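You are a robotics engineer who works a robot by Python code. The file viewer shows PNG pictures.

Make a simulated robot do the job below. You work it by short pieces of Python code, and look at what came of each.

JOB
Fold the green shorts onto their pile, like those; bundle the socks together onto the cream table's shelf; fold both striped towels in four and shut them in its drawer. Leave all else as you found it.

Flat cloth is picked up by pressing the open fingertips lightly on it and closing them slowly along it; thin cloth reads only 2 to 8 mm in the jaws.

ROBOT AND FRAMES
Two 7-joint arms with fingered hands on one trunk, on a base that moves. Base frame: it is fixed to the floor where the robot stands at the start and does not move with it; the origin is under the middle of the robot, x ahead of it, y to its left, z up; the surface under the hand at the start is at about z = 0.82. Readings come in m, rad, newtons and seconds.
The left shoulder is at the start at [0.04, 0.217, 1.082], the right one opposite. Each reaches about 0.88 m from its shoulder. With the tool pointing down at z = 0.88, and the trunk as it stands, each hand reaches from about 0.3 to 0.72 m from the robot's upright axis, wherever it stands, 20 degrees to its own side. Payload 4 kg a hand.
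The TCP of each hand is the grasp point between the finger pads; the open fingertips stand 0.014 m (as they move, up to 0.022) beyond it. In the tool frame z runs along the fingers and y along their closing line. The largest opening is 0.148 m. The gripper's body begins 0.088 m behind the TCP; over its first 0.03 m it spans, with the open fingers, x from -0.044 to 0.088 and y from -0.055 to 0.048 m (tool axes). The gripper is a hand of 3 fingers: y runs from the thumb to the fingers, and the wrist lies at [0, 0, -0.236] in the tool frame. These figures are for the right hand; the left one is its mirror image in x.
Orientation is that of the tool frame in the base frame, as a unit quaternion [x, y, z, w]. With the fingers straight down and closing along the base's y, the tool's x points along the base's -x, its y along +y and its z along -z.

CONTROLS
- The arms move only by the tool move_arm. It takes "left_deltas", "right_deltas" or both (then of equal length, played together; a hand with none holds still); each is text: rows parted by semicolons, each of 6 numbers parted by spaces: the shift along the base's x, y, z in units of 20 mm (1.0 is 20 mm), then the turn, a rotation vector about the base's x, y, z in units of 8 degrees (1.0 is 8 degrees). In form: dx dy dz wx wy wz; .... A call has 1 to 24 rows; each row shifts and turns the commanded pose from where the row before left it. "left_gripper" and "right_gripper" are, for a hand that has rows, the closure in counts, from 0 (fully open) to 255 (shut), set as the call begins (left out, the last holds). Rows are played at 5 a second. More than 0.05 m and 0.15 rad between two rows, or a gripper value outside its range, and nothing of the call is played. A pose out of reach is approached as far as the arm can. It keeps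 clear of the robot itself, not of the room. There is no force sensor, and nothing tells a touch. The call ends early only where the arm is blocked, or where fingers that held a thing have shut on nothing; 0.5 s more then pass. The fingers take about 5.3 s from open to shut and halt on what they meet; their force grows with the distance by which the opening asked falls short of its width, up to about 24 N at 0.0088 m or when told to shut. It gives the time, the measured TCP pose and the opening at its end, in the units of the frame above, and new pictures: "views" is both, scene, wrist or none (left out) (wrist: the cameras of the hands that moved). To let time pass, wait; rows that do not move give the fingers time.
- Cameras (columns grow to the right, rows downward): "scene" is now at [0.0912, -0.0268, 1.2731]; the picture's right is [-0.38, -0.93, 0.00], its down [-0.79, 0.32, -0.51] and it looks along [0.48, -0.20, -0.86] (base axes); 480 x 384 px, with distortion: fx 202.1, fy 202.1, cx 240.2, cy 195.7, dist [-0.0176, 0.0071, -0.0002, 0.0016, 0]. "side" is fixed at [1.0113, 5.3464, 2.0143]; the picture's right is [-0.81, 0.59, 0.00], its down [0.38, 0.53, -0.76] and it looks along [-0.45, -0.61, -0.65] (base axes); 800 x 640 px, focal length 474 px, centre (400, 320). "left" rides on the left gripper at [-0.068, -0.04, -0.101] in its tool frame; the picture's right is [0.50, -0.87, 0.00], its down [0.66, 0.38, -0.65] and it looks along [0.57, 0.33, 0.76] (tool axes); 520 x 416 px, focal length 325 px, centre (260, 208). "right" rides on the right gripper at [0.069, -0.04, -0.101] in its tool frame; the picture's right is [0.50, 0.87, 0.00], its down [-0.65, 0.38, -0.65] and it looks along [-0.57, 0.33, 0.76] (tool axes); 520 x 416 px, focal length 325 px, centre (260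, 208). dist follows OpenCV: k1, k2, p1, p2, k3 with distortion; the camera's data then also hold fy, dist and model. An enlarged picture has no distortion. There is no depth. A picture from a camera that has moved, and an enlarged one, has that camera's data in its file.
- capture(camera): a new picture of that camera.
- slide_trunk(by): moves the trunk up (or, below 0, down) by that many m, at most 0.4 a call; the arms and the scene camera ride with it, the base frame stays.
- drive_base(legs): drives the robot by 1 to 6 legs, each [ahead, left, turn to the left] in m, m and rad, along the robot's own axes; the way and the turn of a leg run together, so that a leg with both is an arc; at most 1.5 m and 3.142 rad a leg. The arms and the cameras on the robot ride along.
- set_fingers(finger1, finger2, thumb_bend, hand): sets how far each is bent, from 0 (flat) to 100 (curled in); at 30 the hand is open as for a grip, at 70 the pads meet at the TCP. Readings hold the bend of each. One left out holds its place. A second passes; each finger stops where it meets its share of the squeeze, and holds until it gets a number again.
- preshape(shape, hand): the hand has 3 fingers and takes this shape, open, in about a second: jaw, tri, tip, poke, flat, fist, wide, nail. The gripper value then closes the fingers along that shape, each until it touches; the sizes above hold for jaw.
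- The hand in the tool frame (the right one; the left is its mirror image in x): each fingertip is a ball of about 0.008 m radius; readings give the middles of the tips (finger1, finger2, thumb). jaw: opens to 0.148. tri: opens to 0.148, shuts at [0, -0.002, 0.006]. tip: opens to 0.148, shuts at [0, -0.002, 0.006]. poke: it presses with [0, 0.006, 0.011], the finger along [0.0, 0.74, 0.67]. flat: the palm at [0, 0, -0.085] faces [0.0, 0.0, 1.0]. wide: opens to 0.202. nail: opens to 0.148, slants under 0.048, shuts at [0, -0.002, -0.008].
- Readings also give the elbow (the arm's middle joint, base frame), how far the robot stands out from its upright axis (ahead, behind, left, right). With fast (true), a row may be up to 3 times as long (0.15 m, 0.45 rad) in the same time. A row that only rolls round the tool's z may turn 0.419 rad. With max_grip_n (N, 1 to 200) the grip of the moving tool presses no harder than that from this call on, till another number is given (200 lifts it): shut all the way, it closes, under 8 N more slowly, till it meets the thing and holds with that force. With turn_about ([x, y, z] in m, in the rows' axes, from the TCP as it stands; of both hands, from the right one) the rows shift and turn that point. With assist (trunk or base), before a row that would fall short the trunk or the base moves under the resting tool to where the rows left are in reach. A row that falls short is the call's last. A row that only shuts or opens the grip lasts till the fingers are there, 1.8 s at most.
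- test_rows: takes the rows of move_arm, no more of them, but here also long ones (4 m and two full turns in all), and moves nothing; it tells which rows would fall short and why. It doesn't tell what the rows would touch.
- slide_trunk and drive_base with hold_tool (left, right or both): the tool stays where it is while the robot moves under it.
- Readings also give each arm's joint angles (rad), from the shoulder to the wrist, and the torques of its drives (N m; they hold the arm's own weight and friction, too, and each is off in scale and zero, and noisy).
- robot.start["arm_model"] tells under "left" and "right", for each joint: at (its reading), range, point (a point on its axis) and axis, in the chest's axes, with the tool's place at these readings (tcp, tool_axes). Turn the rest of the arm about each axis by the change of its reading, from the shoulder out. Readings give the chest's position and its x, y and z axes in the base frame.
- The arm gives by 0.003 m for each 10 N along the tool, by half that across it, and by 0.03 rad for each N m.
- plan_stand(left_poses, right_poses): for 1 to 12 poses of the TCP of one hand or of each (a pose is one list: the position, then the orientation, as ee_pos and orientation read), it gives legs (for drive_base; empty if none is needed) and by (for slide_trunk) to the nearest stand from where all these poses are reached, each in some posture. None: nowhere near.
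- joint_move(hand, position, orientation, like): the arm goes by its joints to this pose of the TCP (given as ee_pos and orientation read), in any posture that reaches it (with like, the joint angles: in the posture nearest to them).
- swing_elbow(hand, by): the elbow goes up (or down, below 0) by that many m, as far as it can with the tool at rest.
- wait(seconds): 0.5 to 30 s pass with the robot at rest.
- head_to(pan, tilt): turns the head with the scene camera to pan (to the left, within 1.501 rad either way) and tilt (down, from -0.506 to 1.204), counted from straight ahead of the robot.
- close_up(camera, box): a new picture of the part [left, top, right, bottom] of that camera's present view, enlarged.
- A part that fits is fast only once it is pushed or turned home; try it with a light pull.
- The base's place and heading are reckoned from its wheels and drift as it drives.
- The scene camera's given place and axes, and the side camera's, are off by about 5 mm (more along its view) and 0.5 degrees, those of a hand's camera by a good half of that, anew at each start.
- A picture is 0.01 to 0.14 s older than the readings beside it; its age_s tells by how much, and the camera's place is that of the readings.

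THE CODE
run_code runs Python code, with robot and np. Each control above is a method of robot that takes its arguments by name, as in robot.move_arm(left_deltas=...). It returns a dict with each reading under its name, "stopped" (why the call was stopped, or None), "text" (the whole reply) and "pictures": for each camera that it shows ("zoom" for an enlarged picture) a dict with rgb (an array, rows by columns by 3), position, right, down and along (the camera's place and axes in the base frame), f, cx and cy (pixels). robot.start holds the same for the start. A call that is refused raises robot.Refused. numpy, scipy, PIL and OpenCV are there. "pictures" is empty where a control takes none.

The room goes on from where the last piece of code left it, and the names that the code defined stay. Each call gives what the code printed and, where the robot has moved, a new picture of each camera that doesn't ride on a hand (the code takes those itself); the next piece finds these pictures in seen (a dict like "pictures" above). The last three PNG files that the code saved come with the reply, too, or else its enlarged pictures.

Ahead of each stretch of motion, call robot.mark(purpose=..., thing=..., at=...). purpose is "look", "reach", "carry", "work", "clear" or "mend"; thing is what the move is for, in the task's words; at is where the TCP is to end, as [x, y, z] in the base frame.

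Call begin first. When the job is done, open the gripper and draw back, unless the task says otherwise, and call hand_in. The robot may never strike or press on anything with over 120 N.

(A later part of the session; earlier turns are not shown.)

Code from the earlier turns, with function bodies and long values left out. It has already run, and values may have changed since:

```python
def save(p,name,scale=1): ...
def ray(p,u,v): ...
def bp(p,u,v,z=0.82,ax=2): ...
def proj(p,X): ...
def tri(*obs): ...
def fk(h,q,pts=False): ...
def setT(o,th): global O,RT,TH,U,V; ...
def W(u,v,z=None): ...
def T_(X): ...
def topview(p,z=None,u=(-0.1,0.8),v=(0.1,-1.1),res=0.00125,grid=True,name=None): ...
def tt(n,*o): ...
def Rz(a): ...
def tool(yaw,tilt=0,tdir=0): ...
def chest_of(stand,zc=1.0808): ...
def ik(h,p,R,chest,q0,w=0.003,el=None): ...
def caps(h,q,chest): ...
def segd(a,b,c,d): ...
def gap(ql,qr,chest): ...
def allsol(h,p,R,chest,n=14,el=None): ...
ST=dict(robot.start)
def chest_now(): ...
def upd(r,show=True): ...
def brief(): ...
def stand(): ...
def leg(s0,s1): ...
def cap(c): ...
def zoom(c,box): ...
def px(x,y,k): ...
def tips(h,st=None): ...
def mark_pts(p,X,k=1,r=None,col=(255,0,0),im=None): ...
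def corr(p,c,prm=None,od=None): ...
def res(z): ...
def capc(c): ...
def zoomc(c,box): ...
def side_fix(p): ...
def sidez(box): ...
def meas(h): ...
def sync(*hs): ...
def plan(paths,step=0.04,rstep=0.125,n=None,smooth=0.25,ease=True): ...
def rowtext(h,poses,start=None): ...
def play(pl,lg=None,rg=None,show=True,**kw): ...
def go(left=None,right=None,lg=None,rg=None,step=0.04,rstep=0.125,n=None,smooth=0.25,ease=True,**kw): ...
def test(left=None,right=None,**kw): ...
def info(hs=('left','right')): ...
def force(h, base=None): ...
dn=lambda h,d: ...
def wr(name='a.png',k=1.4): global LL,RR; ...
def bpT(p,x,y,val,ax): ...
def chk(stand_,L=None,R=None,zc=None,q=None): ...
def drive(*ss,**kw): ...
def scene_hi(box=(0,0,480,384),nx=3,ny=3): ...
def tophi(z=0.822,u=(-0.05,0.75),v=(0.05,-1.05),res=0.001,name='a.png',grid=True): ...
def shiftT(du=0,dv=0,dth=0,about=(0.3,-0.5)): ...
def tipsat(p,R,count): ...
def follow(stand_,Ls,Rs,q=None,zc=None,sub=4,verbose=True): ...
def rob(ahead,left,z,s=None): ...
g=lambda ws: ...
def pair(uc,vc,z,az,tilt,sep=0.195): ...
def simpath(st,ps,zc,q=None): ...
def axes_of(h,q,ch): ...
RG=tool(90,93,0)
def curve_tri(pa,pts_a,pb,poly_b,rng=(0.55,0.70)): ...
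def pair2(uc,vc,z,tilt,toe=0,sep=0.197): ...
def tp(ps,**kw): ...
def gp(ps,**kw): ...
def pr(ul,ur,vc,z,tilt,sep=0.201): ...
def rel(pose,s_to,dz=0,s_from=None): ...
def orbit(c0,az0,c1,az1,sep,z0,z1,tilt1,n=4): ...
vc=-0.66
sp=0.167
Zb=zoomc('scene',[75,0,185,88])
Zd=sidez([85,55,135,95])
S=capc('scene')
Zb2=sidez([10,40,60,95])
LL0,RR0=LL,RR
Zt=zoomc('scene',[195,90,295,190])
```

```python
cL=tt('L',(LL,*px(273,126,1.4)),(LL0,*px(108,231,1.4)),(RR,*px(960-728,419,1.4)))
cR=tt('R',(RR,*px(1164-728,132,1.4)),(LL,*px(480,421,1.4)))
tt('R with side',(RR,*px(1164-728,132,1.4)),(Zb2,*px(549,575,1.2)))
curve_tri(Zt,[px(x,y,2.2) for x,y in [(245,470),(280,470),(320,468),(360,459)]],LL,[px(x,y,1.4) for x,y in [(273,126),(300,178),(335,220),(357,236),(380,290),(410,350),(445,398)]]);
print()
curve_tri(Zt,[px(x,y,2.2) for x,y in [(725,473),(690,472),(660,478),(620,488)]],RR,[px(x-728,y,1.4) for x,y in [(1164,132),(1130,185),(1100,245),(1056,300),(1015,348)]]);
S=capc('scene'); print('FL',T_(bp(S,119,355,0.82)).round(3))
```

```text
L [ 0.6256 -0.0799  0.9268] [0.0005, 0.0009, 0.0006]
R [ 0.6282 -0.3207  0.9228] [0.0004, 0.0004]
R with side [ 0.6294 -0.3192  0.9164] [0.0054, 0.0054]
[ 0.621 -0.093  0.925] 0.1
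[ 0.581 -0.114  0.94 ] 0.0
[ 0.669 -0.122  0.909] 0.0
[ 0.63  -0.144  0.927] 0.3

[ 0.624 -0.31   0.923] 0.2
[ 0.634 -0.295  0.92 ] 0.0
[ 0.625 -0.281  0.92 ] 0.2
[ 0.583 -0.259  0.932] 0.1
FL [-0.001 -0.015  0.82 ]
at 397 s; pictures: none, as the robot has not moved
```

```python
Lp=[(W(0.60,-0.105,0.914),RG),(W(0.645,-0.105,0.913),None),(W(0.645,-0.105,0.953),None)]
Rp=[(W(0.60,-0.296,0.909),RG),(W(0.651,-0.296,0.908),None),(W(0.651,-0.296,0.948),None)]
r=test(left=Lp,right=Rp,step=0.022,smooth=0.12)
if 'every row is in reach' in r['text']:
    go(left=Lp,right=Rp,step=0.022,smooth=0.12)
    wr('w0.png')
    for h in ('left','right'): upd(robot.set_fingers(thumb_bend=45,hand=h),show=False)
    wr('w.png'); Z2=sidez([25,65,55,95]); save(Z2,'b.png',1)
```

```text
9 rows: every row is in reach
left fingertips at the last pose, as now bent (base frame): [[0.996, 0.144, 0.945], [0.991, 0.121, 0.945], [0.963, 0.14, 1.069]]
right fingertips at the last pose, as now bent (base frame): [[0.955, -0.067, 0.94], [0.96, -0.044, 0.94], [0.928, -0.048, 1.063]]
left err mm [-0.   0.5 -0.8] deg 0.2 rows 9
right err mm [ 2.7  0.3 -1.5] deg 0.1 rows 9
L T [ 0.645  -0.1045  0.9522] z [1.   0.   0.05] y [ 0.05  0.   -1.  ] w 0.1091 bend [67.0, 67.0, 10.0] q [ 1.49  0.11 -1.48  0.7  -0.06 -0.69 -1.29]
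R T [ 0.6537 -0.2957  0.9465] z [1.   0.   0.05] y [ 0.05 -0.   -1.  ] w 0.1136 bend [67.0, 67.0, 0.0] q [ 1.48  0.03 -1.46  0.52 -0.16 -0.57 -1.27]
stand [-0.247 -0.2   -0.59 ] chest z 0.977 t 400.5
at 407 s; pictures: scene, side, w0.png, w.png, b.png
```

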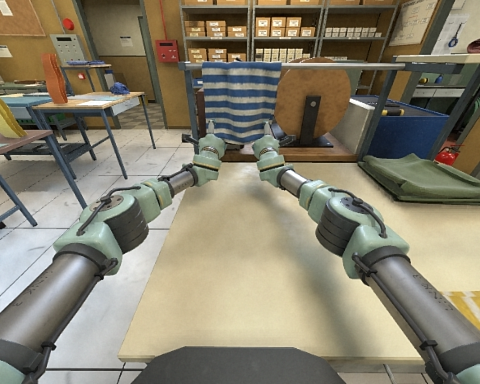

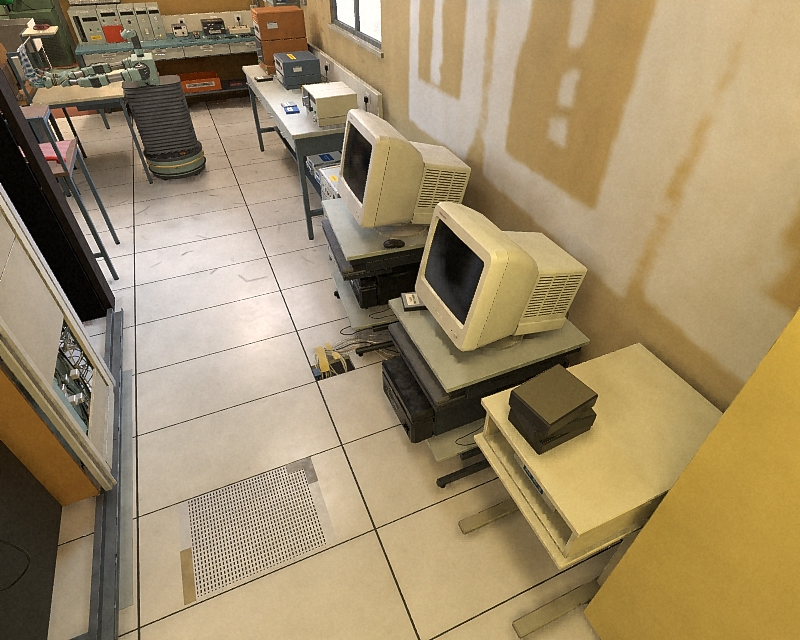

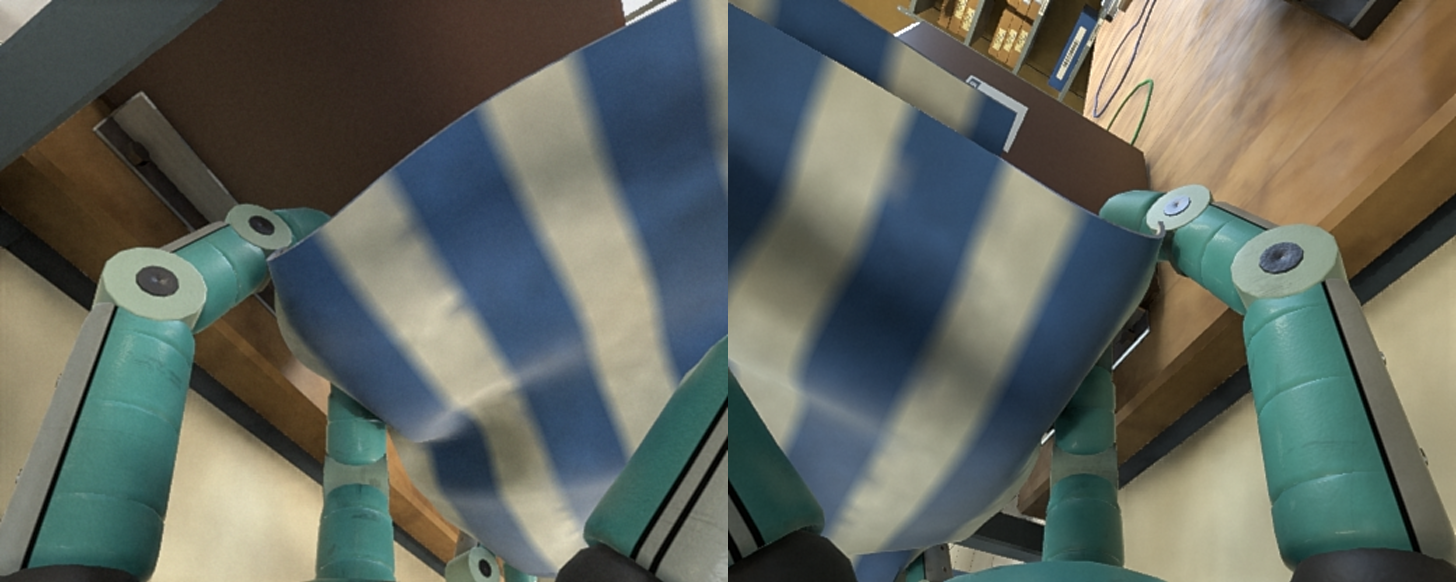

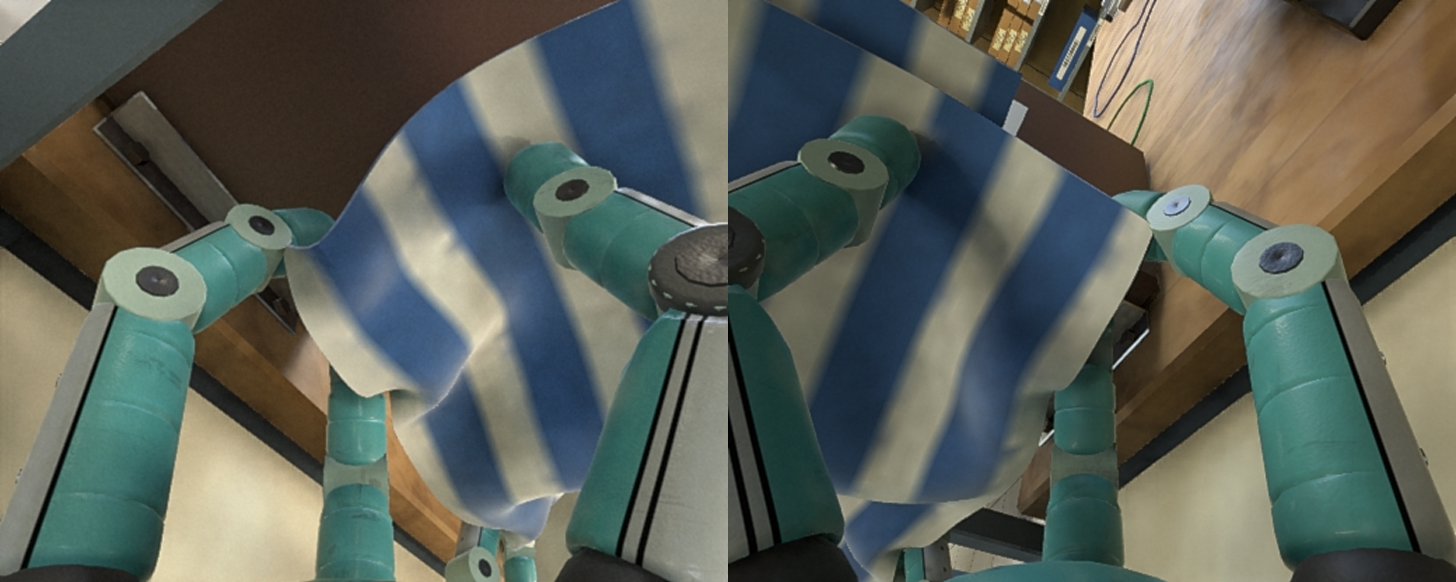

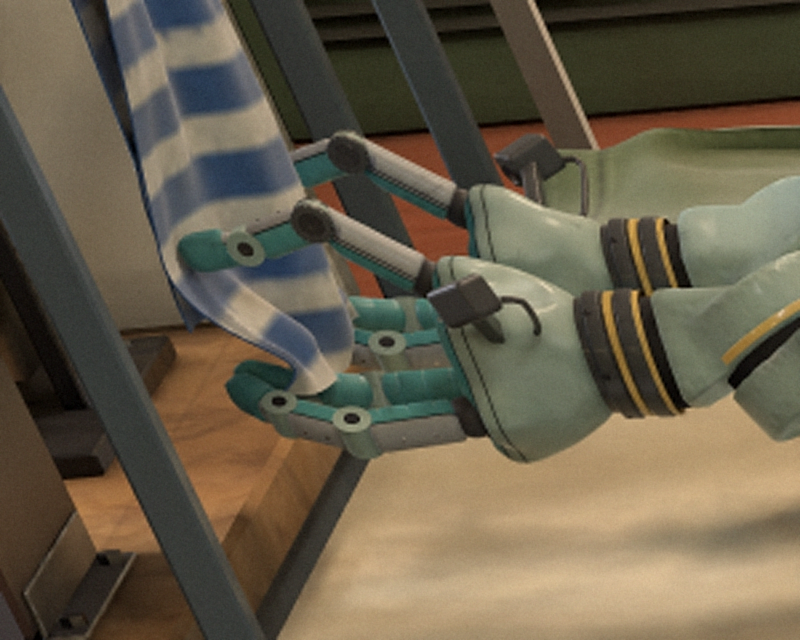

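```python
for h in ('left','right'): upd(robot.set_fingers(finger1=70,finger2=70,thumb_bend=72,hand=h),show=False)
go(left=[(None,None)],right=[(None,None)],lg=255,rg=255)
info(); wr('w.png'); Z2=sidez([25,65,55,95]); save(Z2,'b.png',1)
```

```text
left err mm [-0.3  0.8 -0.9] deg 0.2 rows 1
right err mm [ 2.7  0.5 -1.5] deg 0.1 rows 1
L T [ 0.6447 -0.1042  0.9521] z [ 1.   -0.    0.05] y [ 0.05  0.   -1.  ] w 0.0 bend [70.0, 70.0, 69.0] q [ 1.49  0.11 -1.48  0.7  -0.06 -0.69 -1.29]
R T [ 0.6537 -0.2955  0.9465] z [1.   0.   0.05] y [ 0.05 -0.   -1.  ] w 0.0 bend [70.0, 70.0, 70.0] q [ 1.48  0.03 -1.46  0.52 -0.16 -0.57 -1.27]
stand [-0.247 -0.2   -0.59 ] chest z 0.977 t 411.1
left tips [[0.6518, -0.0995, 0.9497], [0.6518, -0.1107, 0.9489], [0.6501, -0.1043, 0.9622]] tq [28.52, 1.41, 3.52, 0.55, -0.65, -0.28, 0.06] loc [[-0.0047, 0.0028, 0.0069], [0.0065, 0.0035, 0.0069], [0.0, -0.0098, 0.0059]]
right tips [[0.6607, -0.3003, 0.9428], [0.6611, -0.2902, 0.9417], [0.6604, -0.2955, 0.9568]] tq [24.43, -1.36, 3.5, -0.24, -0.58, -0.38, 0.01] loc [[0.0048, 0.0041, 0.0068], [-0.0053, 0.0052, 0.0072], [0.0, -0.0099, 0.0072]]
at 412 s; pictures: scene, side, w.png, b.png
```

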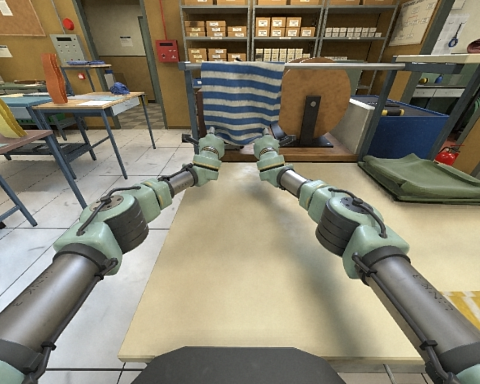

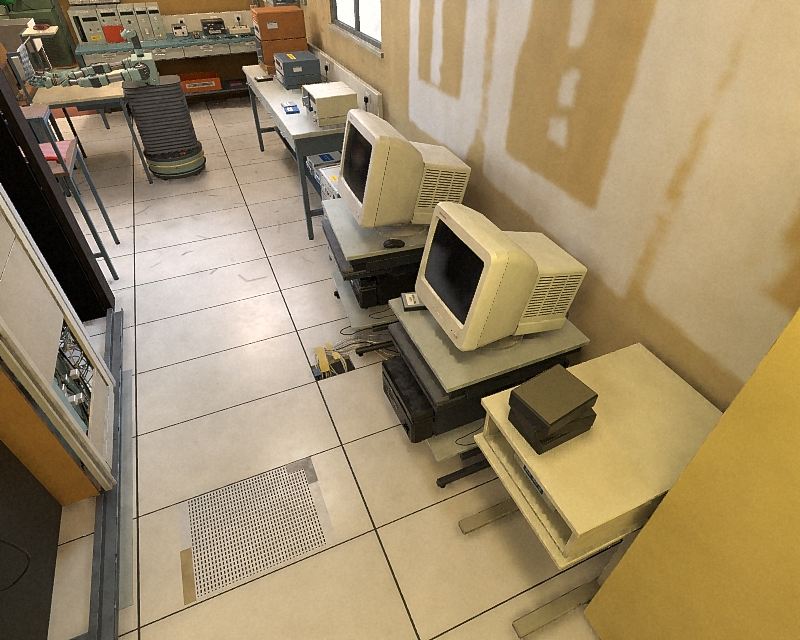

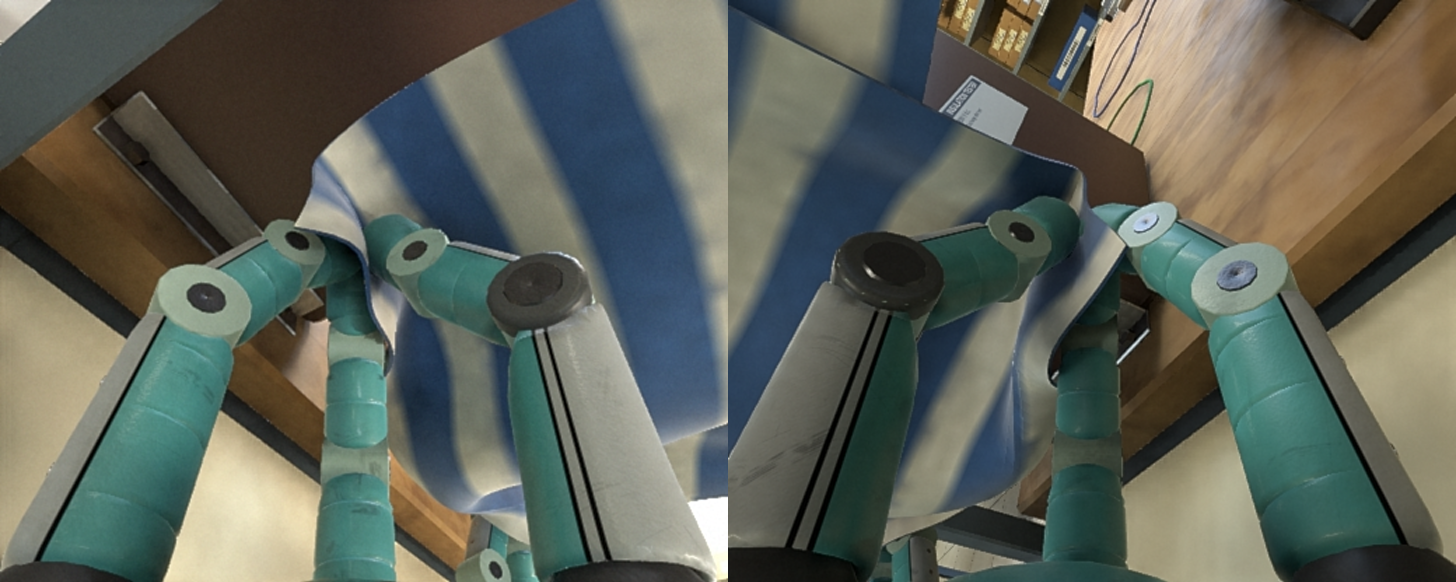

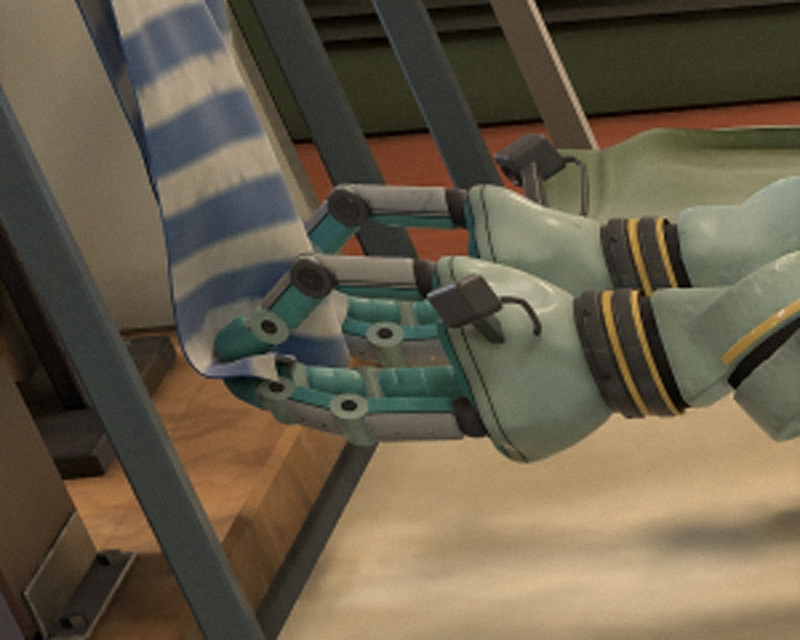

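```python
robot.mark(purpose='carry',thing='blue striped towel',at=W(0.04,-0.15,1.32).tolist())
gp([pair(0.48,-0.2,0.99,0,88,0.2)])
upd(robot.slide_trunk(by=0.185),show=False); sync()
drive((-0.40,-0.24,0))
upd(robot.head_to(pan=0,tilt=0.85),show=False)
wr('w.png'); Zd=sidez([0,5,130,125]); save(Zd,'zd.png',1.2)
```

```text
left err mm [-0.4  0.4 -0.3] deg 0.2 rows 6
right err mm [ 0.8  0.6 -0.6] deg 0.2 rows 6
L T [ 0.4796 -0.0996  0.9897] z [ 1.   -0.   -0.04] y [-0.04  0.   -1.  ] w 0.0 bend [70.0, 70.0, 69.0] q [ 1.47  0.47 -1.34  1.75  0.48 -1.52 -1.35]
R T [ 0.4808 -0.2994  0.9894] z [ 1.    0.   -0.04] y [-0.04 -0.   -1.  ] w 0.0 bend [70.0, 70.0, 70.0] q [ 1.44  0.44 -1.29  1.73  0.46 -1.52 -1.39]
stand [-0.247 -0.2   -0.59 ] chest z 0.9758 t 414.6
L T [ 0.3299 -0.133   1.1729] z [ 1.    0.01 -0.04] y [-0.04  0.   -1.  ] w 0.0 bend [70.0, 70.0, 69.0] q [ 1.46  0.47 -1.34  1.75  0.48 -1.52 -1.35]
R T [ 0.3325 -0.3324  1.1725] z [ 1.    0.01 -0.04] y [-0.04  0.   -1.  ] w 0.0 bend [70.0, 70.0, 70.0] q [ 1.44  0.44 -1.3   1.74  0.46 -1.52 -1.38]
stand [-0.404 -0.245  0.384] chest z 1.1614 t 420.0
at 422 s; pictures: scene, side, w.png, zd.png
```

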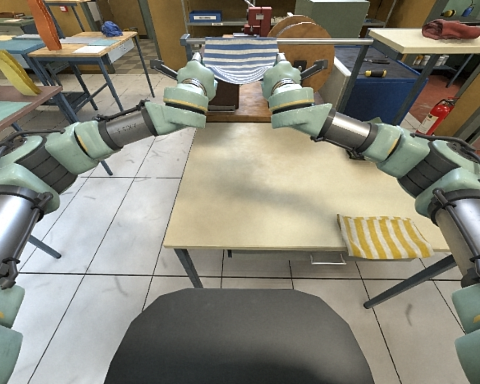

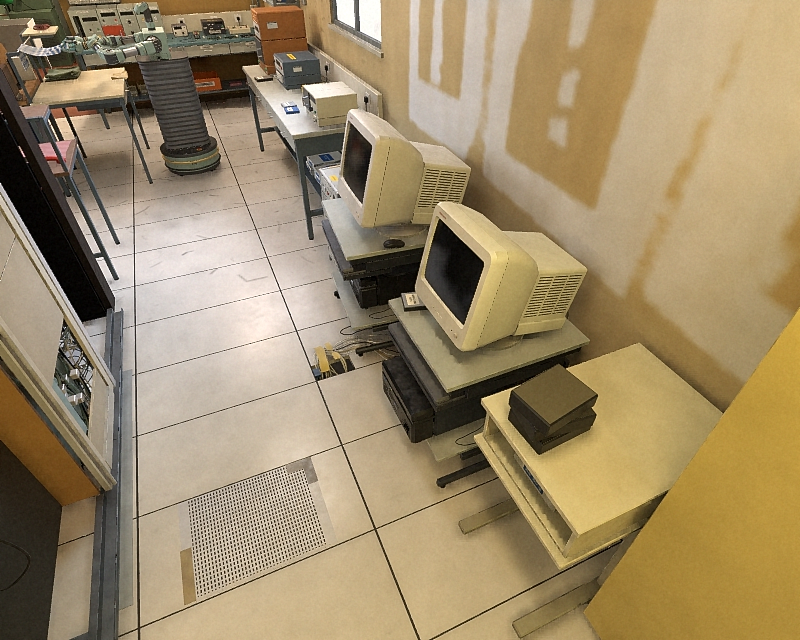

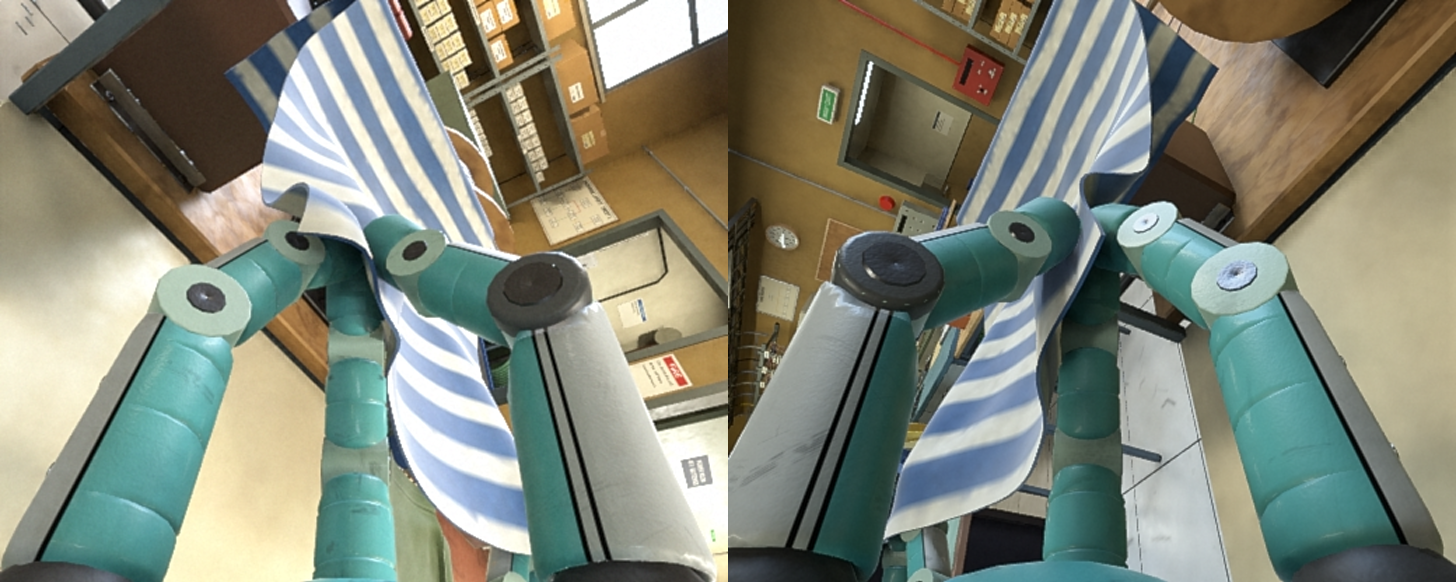

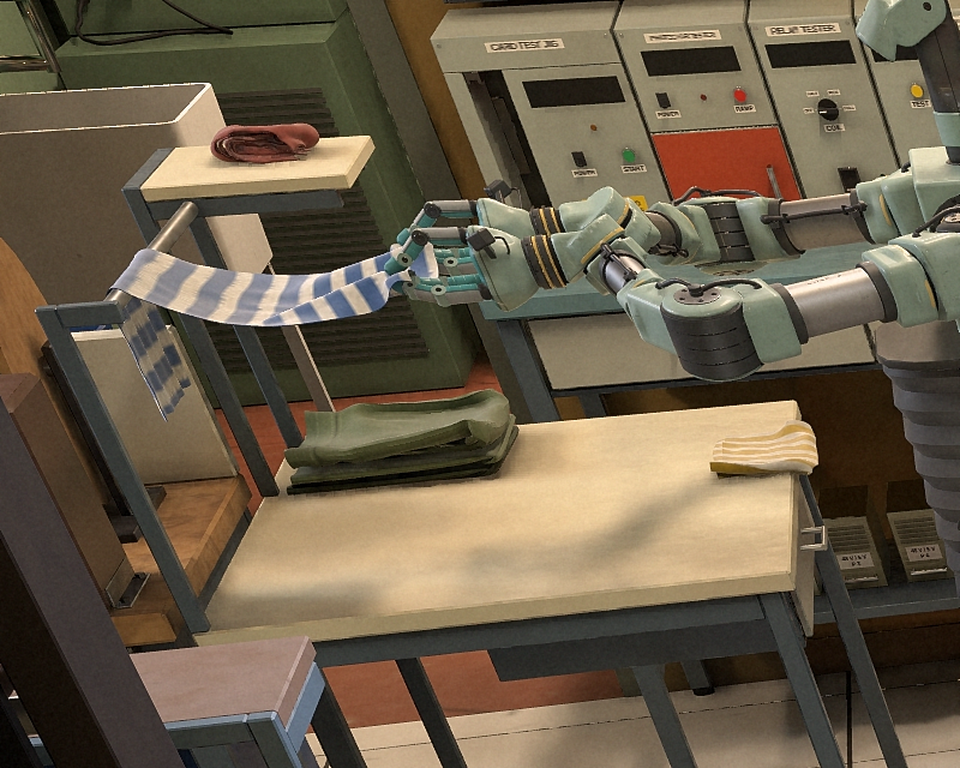

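```python
ps=[pair2(0.13,-0.24,1.18,75,0,0.206),pair2(0.04,-0.245,1.32,60,0,0.209)]
r=tp(ps)
if 'every row is in reach' in r['text']:
    gp(ps,step=0.03)
    upd(robot.wait(seconds=1.0),show=False)
    Zd=sidez([60,0,150,100]); save(Zd,'zd.png',1.2); S=capc('scene'); save(S,'s.png',2); wr('w.png')
```

```text
11 rows: every row is in reach
left fingertips at the last pose, as now bent (base frame): [[0.394, 0.237, 1.314], [0.392, 0.227, 1.314], [0.398, 0.231, 1.326]]
right fingertips at the last pose, as now bent (base frame): [[0.345, 0.024, 1.313], [0.347, 0.034, 1.312], [0.353, 0.027, 1.325]]
left err mm [-0.6 -0.   0.4] deg 0.2 rows 14
right err mm [-0.5  0.1  0.2] deg 0.2 rows 14
L T [ 0.0394 -0.1405  1.3204] z [ 0.87 -0.   -0.5 ] y [-0.5  -0.   -0.87] w 0.0 bend [70.0, 70.0, 69.0] q [ 2.29  0.51 -1.26  2.19  2.28 -2.34 -0.66]
R T [ 0.0395 -0.3494  1.3202] z [ 0.87 -0.   -0.5 ] y [-0.5   0.   -0.87] w 0.0 bend [70.0, 70.0, 70.0] q [ 2.29  0.53 -1.26  2.2   2.29 -2.35 -0.65]
stand [-0.404 -0.245  0.384] chest z 1.1612 t 425.0
at 429 s; pictures: scene, side, zd.png, s.png, w.png
```

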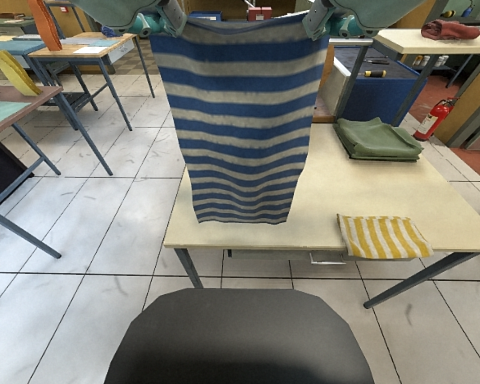

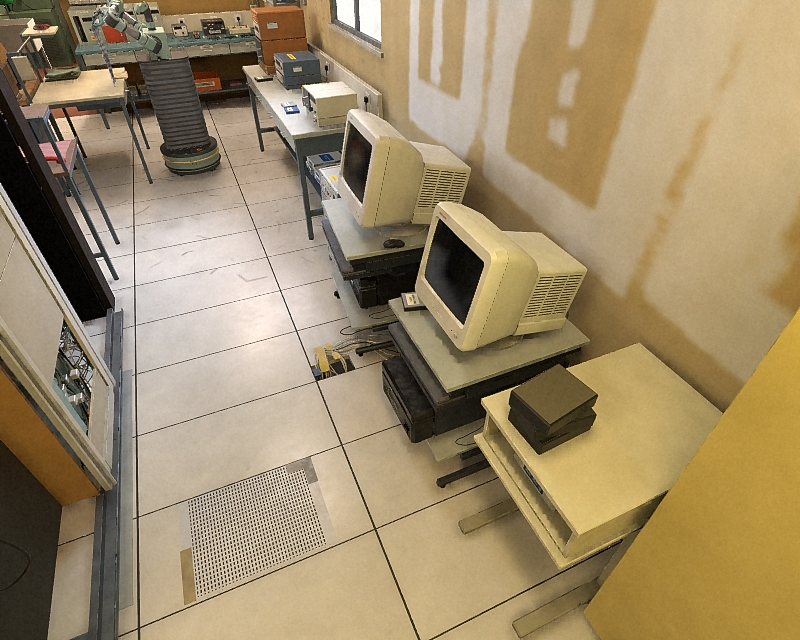

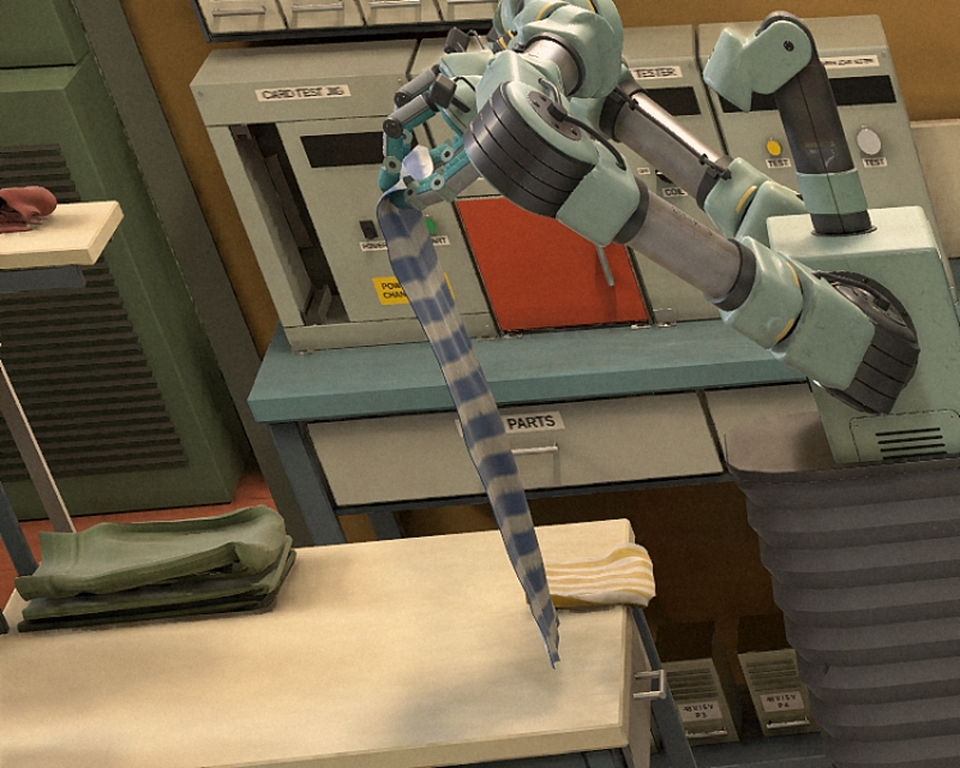

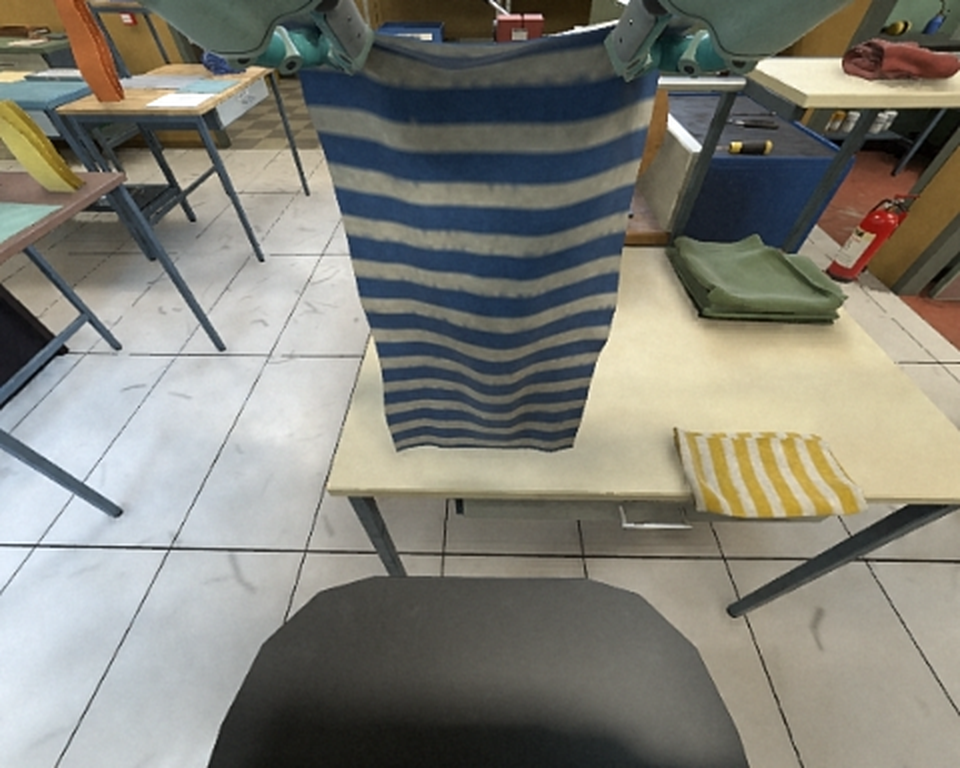

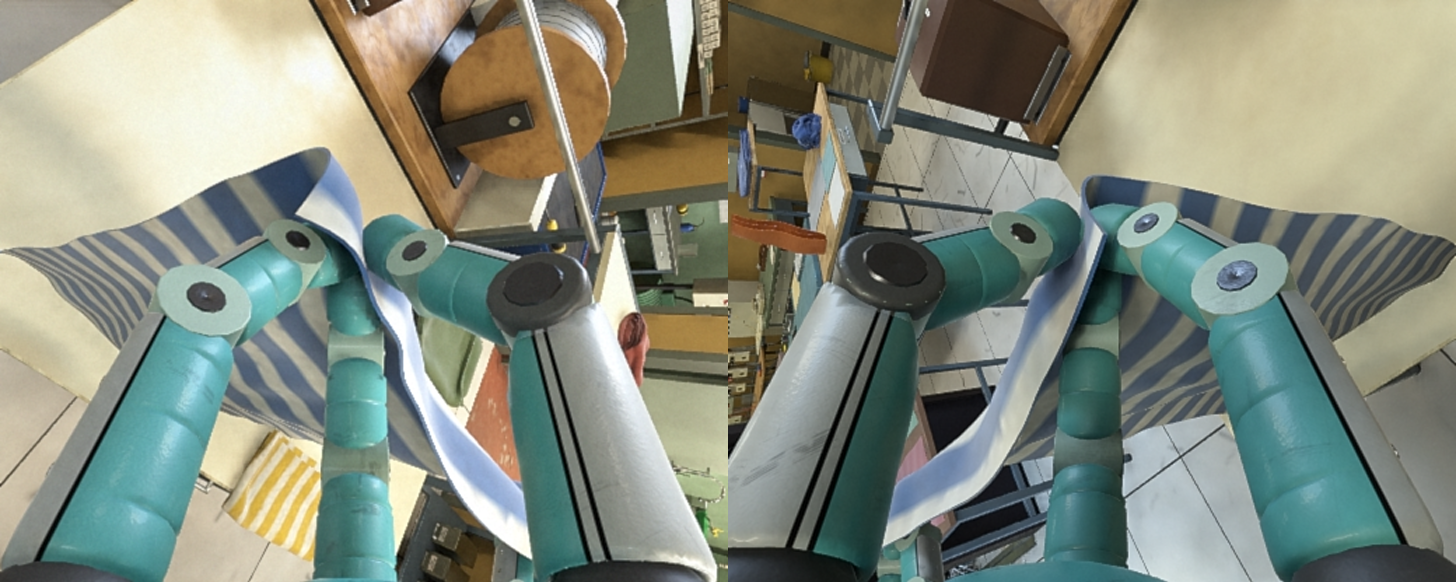

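```python
bl=tt('bl',(S,*px(397,451,2)),(Zd,*px(555,669,1.2)))
print(bpT(S,*px(573,447,2),0.057,0),'FL',T_(bp(S,*px(328,489,2),0.82)).round(3))
dz=T_(bl)[2]-0.8657+0.01; print('dz vs yellow',dz)
dz=float(np.clip(dz,-0.02,0.01))
robot.mark(purpose='work',thing='blue striped towel',at=W(0.12,-0.14,0.85).tolist())
vb=-0.245; sb=0.209
gp([pair2(0.05,vb,1.285-dz,60,0,sb),pair2(0.15,vb,1.248-dz,60,0,sb),pair2(0.345,vb,1.055-dz,60,0,sb)],step=0.03)
Zd=sidez([50,30,130,105]); save(Zd,'zd.png',1.2)
im=tophi(0.822,(-0.02,0.45),(0.0,-0.5),0.0006,'top.png')
```

```text
bl [ 0.0526 -0.1143  0.8512] [0.0048, 0.0048]
[ 0.057  -0.3765  0.8516] FL [-0.    -0.015  0.82 ]
dz vs yellow -0.004542800887127116
left err mm [-0.8  0.2  0.8] deg 0.2 rows 15
right err mm [-0.8  0.3  0.3] deg 0.3 rows 15
L T [ 0.3442 -0.1403  1.0603] z [ 0.87  0.   -0.5 ] y [-0.5  -0.   -0.87] w 0.0 bend [71.0, 70.0, 69.0] q [ 1.34  0.36 -1.13  1.53  0.9  -1.61 -1.64]
R T [ 0.3442 -0.3492  1.0598] z [ 0.87 -0.   -0.5 ] y [-0.5   0.   -0.87] w 0.0 bend [70.0, 70.0, 70.0] q [ 1.32  0.38 -1.09  1.55  0.9  -1.63 -1.66]
stand [-0.404 -0.245  0.384] chest z 1.1622 t 432.8
at 433 s; pictures: scene, side, zd.png, top.png
```

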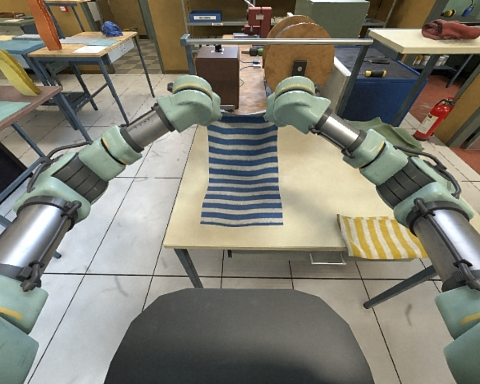

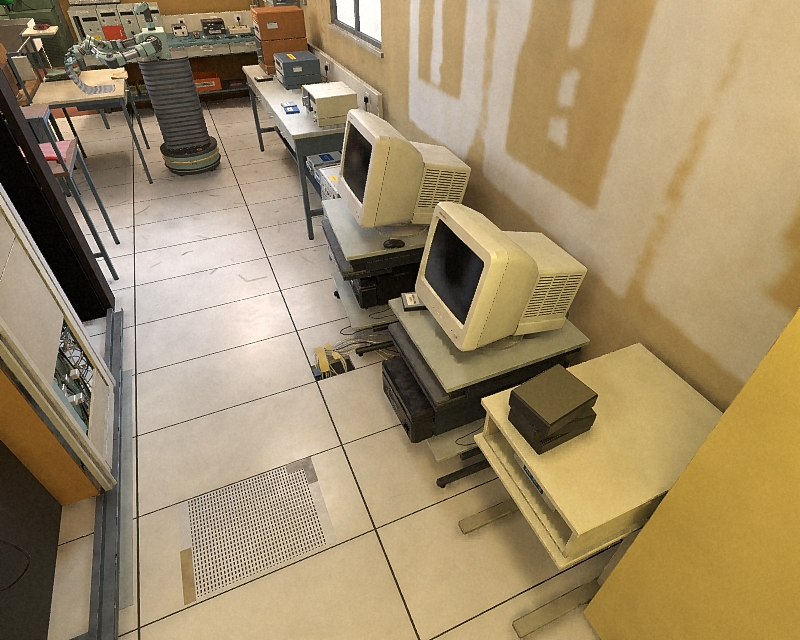

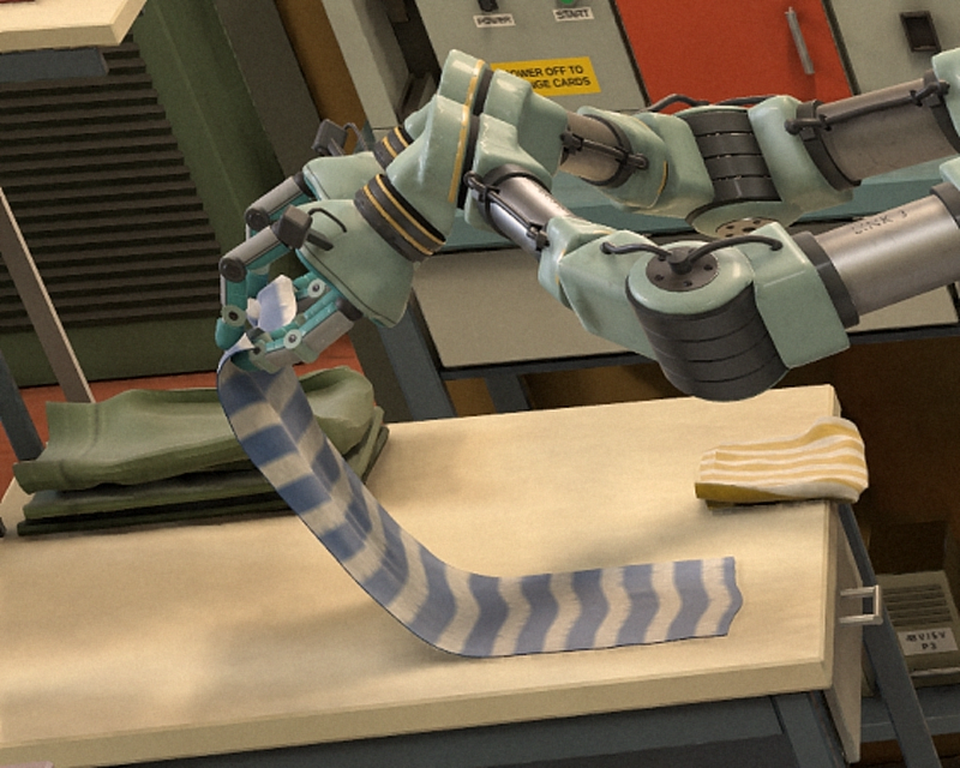

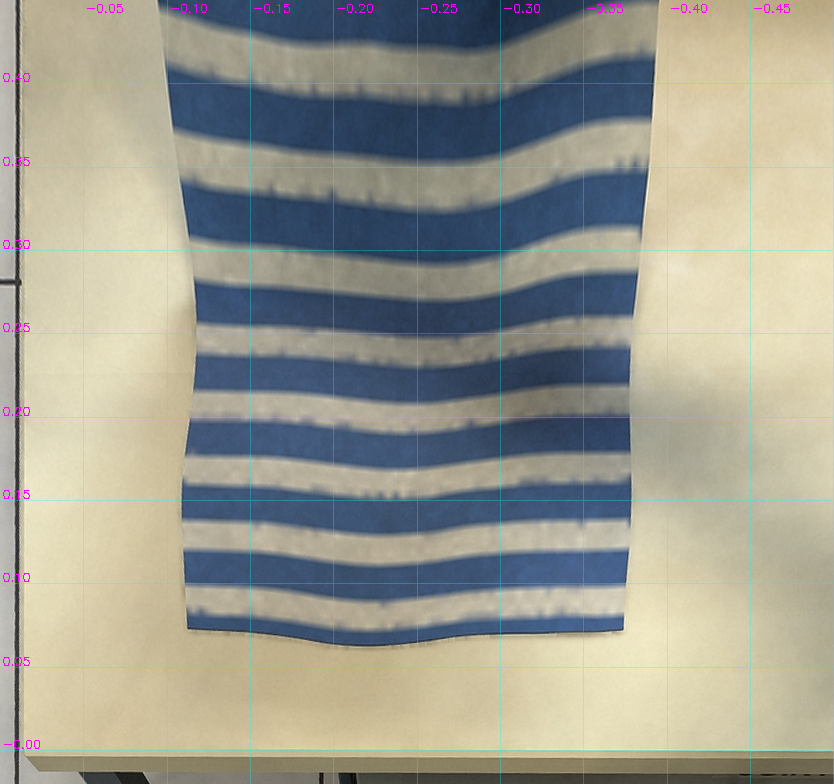

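```python
vb=-0.244
gp([pr(0.354,0.354,vb,1.039,60,sb),pr(0.331,0.331,vb,1.024,60,sb),pr(0.258,0.258,vb,0.994,58,sb),pr(0.178,0.178,vb,0.927,56,sb),pr(0.108,0.108,vb,0.866,55,0.211)],step=0.03,smooth=0.15)
Zd=sidez([70,55,130,105]); save(Zd,'zd.png',1.2); wr('w.png')
im=tophi(0.826,(-0.02,0.45),(0.0,-0.5),0.0006,'top.png')
```

```text
left err mm [-1.2  0.1  0.8] deg 0.4 rows 12
right err mm [-1.6 -0.4  0.5] deg 0.3 rows 12
L T [ 0.1068 -0.1384  0.8668] z [ 0.82 -0.   -0.57] y [-0.57  0.   -0.82] w 0.0 bend [71.0, 70.0, 69.0] q [ 0.81  0.52 -1.29  2.28  0.73 -2.14 -1.08]
R T [ 0.1064 -0.3499  0.8665] z [ 0.82 -0.   -0.57] y [-0.57 -0.01 -0.82] w 0.0 bend [70.0, 70.0, 70.0] q [ 0.76  0.53 -1.24  2.29  0.72 -2.15 -1.12]
stand [-0.404 -0.245  0.384] chest z 1.1619 t 436.1
at 437 s; pictures: scene, side, zd.png, w.png, top.png
```

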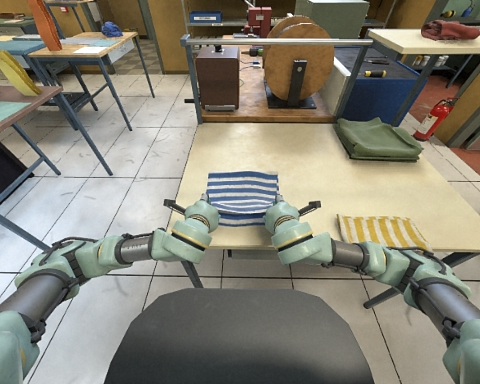

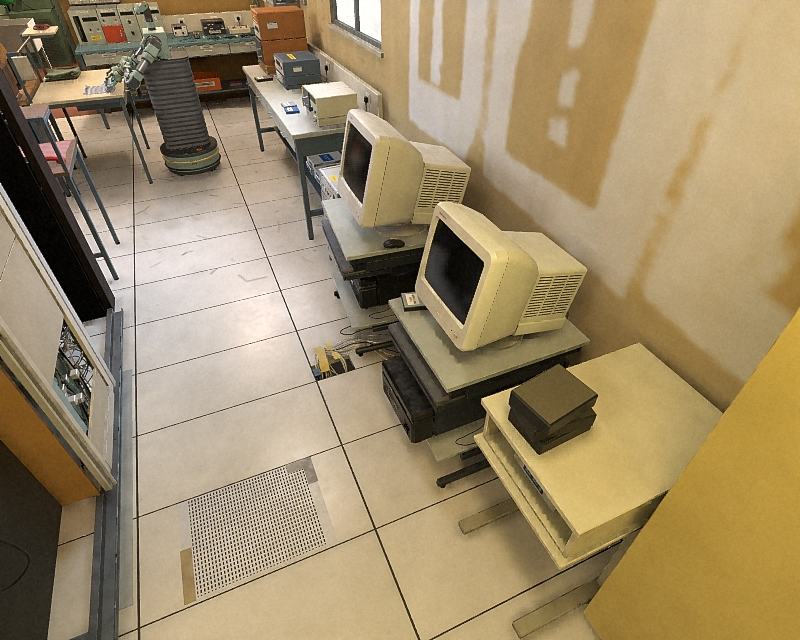

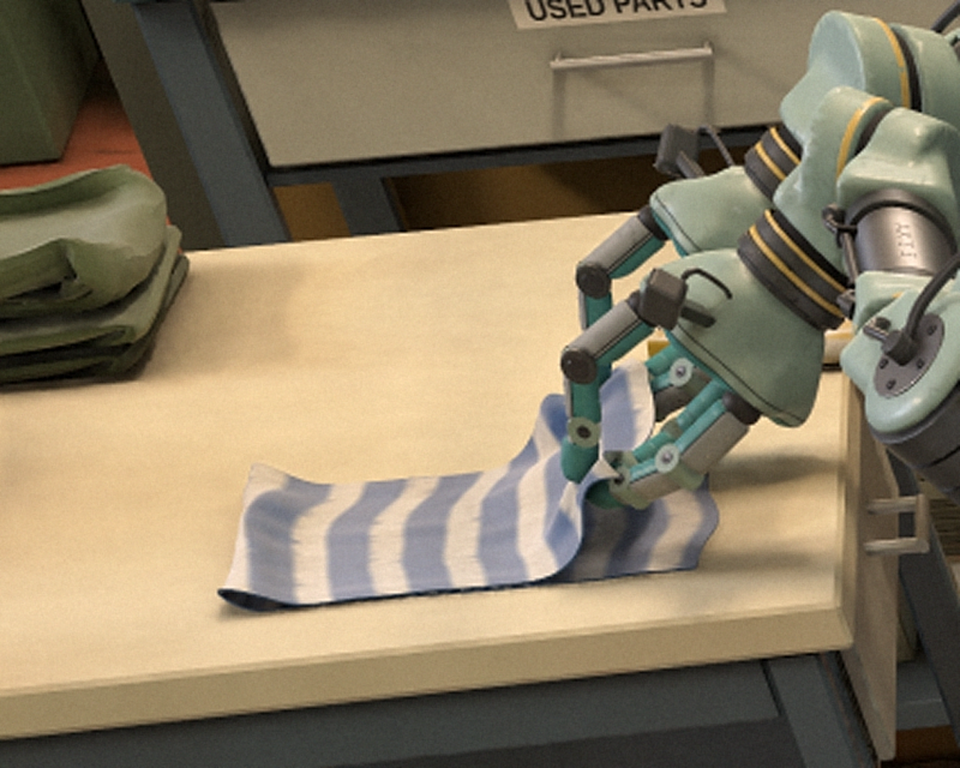

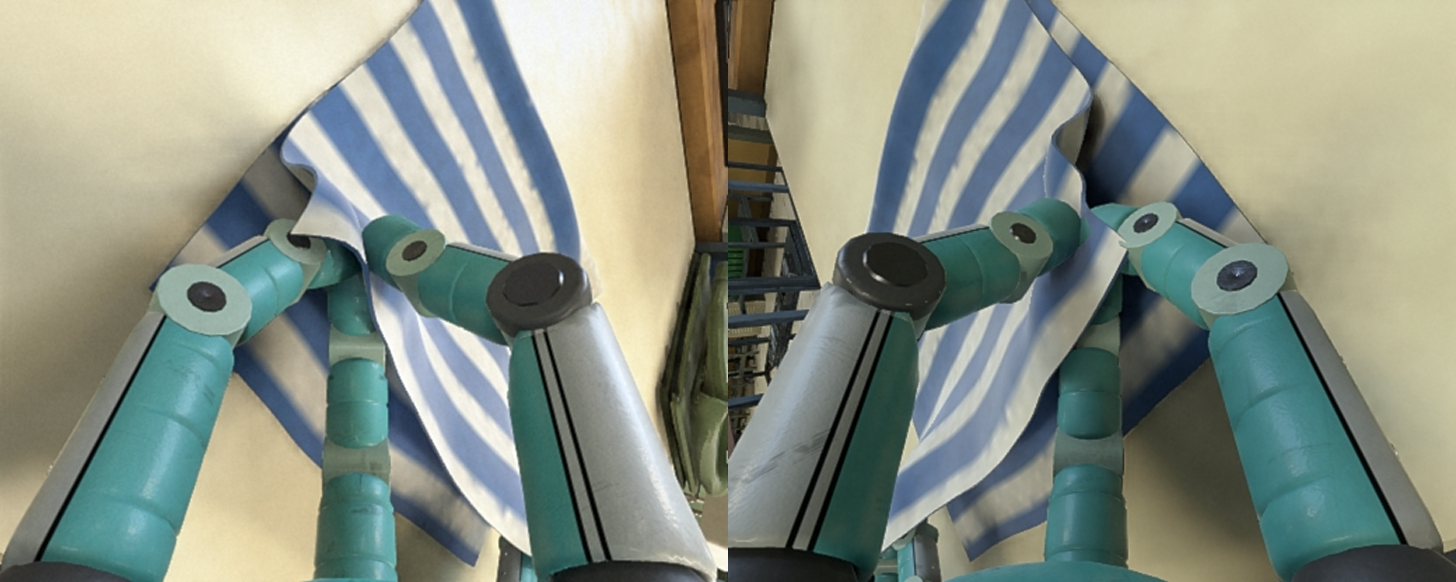

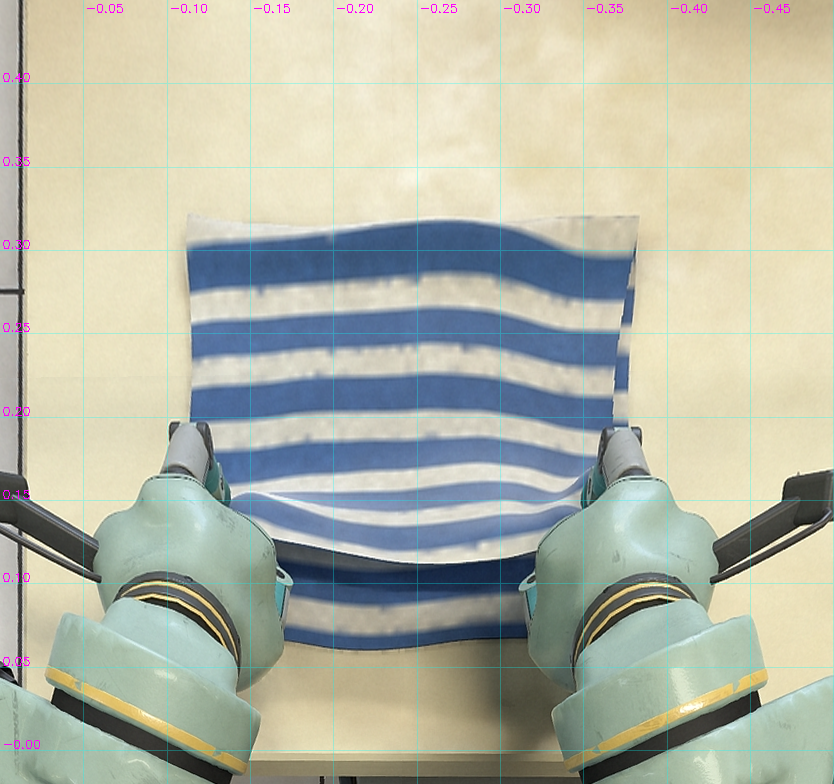

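```python
go(left=[(W(0.086,-0.137,0.846),tool(90,52,0))],right=[(W(0.085,-0.355,0.846),tool(90,52,0))],step=0.015)
robot.mark(purpose='clear',thing='blue striped towel',at=W(0.04,-0.137,0.875).tolist())
for h in ('left','right'): upd(robot.set_fingers(finger1=67,finger2=67,thumb_bend=42,hand=h),show=False)
go(left=[(W(0.06,-0.137,0.848),tool(90,46,0)),(W(0.04,-0.137,0.882),tool(90,34,0))],right=[(W(0.06,-0.355,0.848),tool(90,46,0)),(W(0.04,-0.355,0.882),tool(90,34,0))],step=0.02)
Zd=sidez([70,55,130,105]); save(Zd,'zd.png',1.2); wr('w.png')
im=tophi(0.826,(-0.02,0.45),(0.0,-0.5),0.0006,'top.png')
```

```text
left err mm [-1.  -0.1  0.8] deg 0.3 rows 4
right err mm [-1.6  0.1  0.7] deg 0.4 rows 4
L T [ 0.085  -0.1371  0.8468] z [ 0.79 -0.   -0.62] y [-0.62  0.   -0.79] w 0.0 bend [71.0, 70.0, 69.0] q [ 0.76  0.52 -1.3   2.3   0.75 -2.18 -1.06]
R T [ 0.0834 -0.3549  0.8467] z [ 0.79 -0.   -0.61] y [-0.61 -0.01 -0.79] w 0.0 bend [70.0, 70.0, 70.0] q [ 0.71  0.55 -1.24  2.32  0.73 -2.18 -1.09]
stand [-0.404 -0.245  0.384] chest z 1.1619 t 438.5
left err mm [-0.8  0.4  0.6] deg 0.3 rows 5
right err mm [-1.1 -0.1  0.3] deg 0.3 rows 5
L T [ 0.0392 -0.1366  0.8826] z [ 0.56  0.   -0.83] y [-0.83  0.   -0.56] w 0.053 bend [67.0, 67.0, 43.0] q [ 0.95  0.48 -1.2   2.41  1.7  -2.7  -0.54]
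R T [ 0.0389 -0.3551  0.8823] z [ 0.56 -0.   -0.83] y [-0.83 -0.   -0.56] w 0.053 bend [67.0, 67.0, 43.0] q [ 0.91  0.51 -1.16  2.43  1.72 -2.74 -0.54]
stand [-0.404 -0.245  0.384] chest z 1.1611 t 443.5
at 444 s; pictures: scene, side, zd.png, w.png, top.png
```

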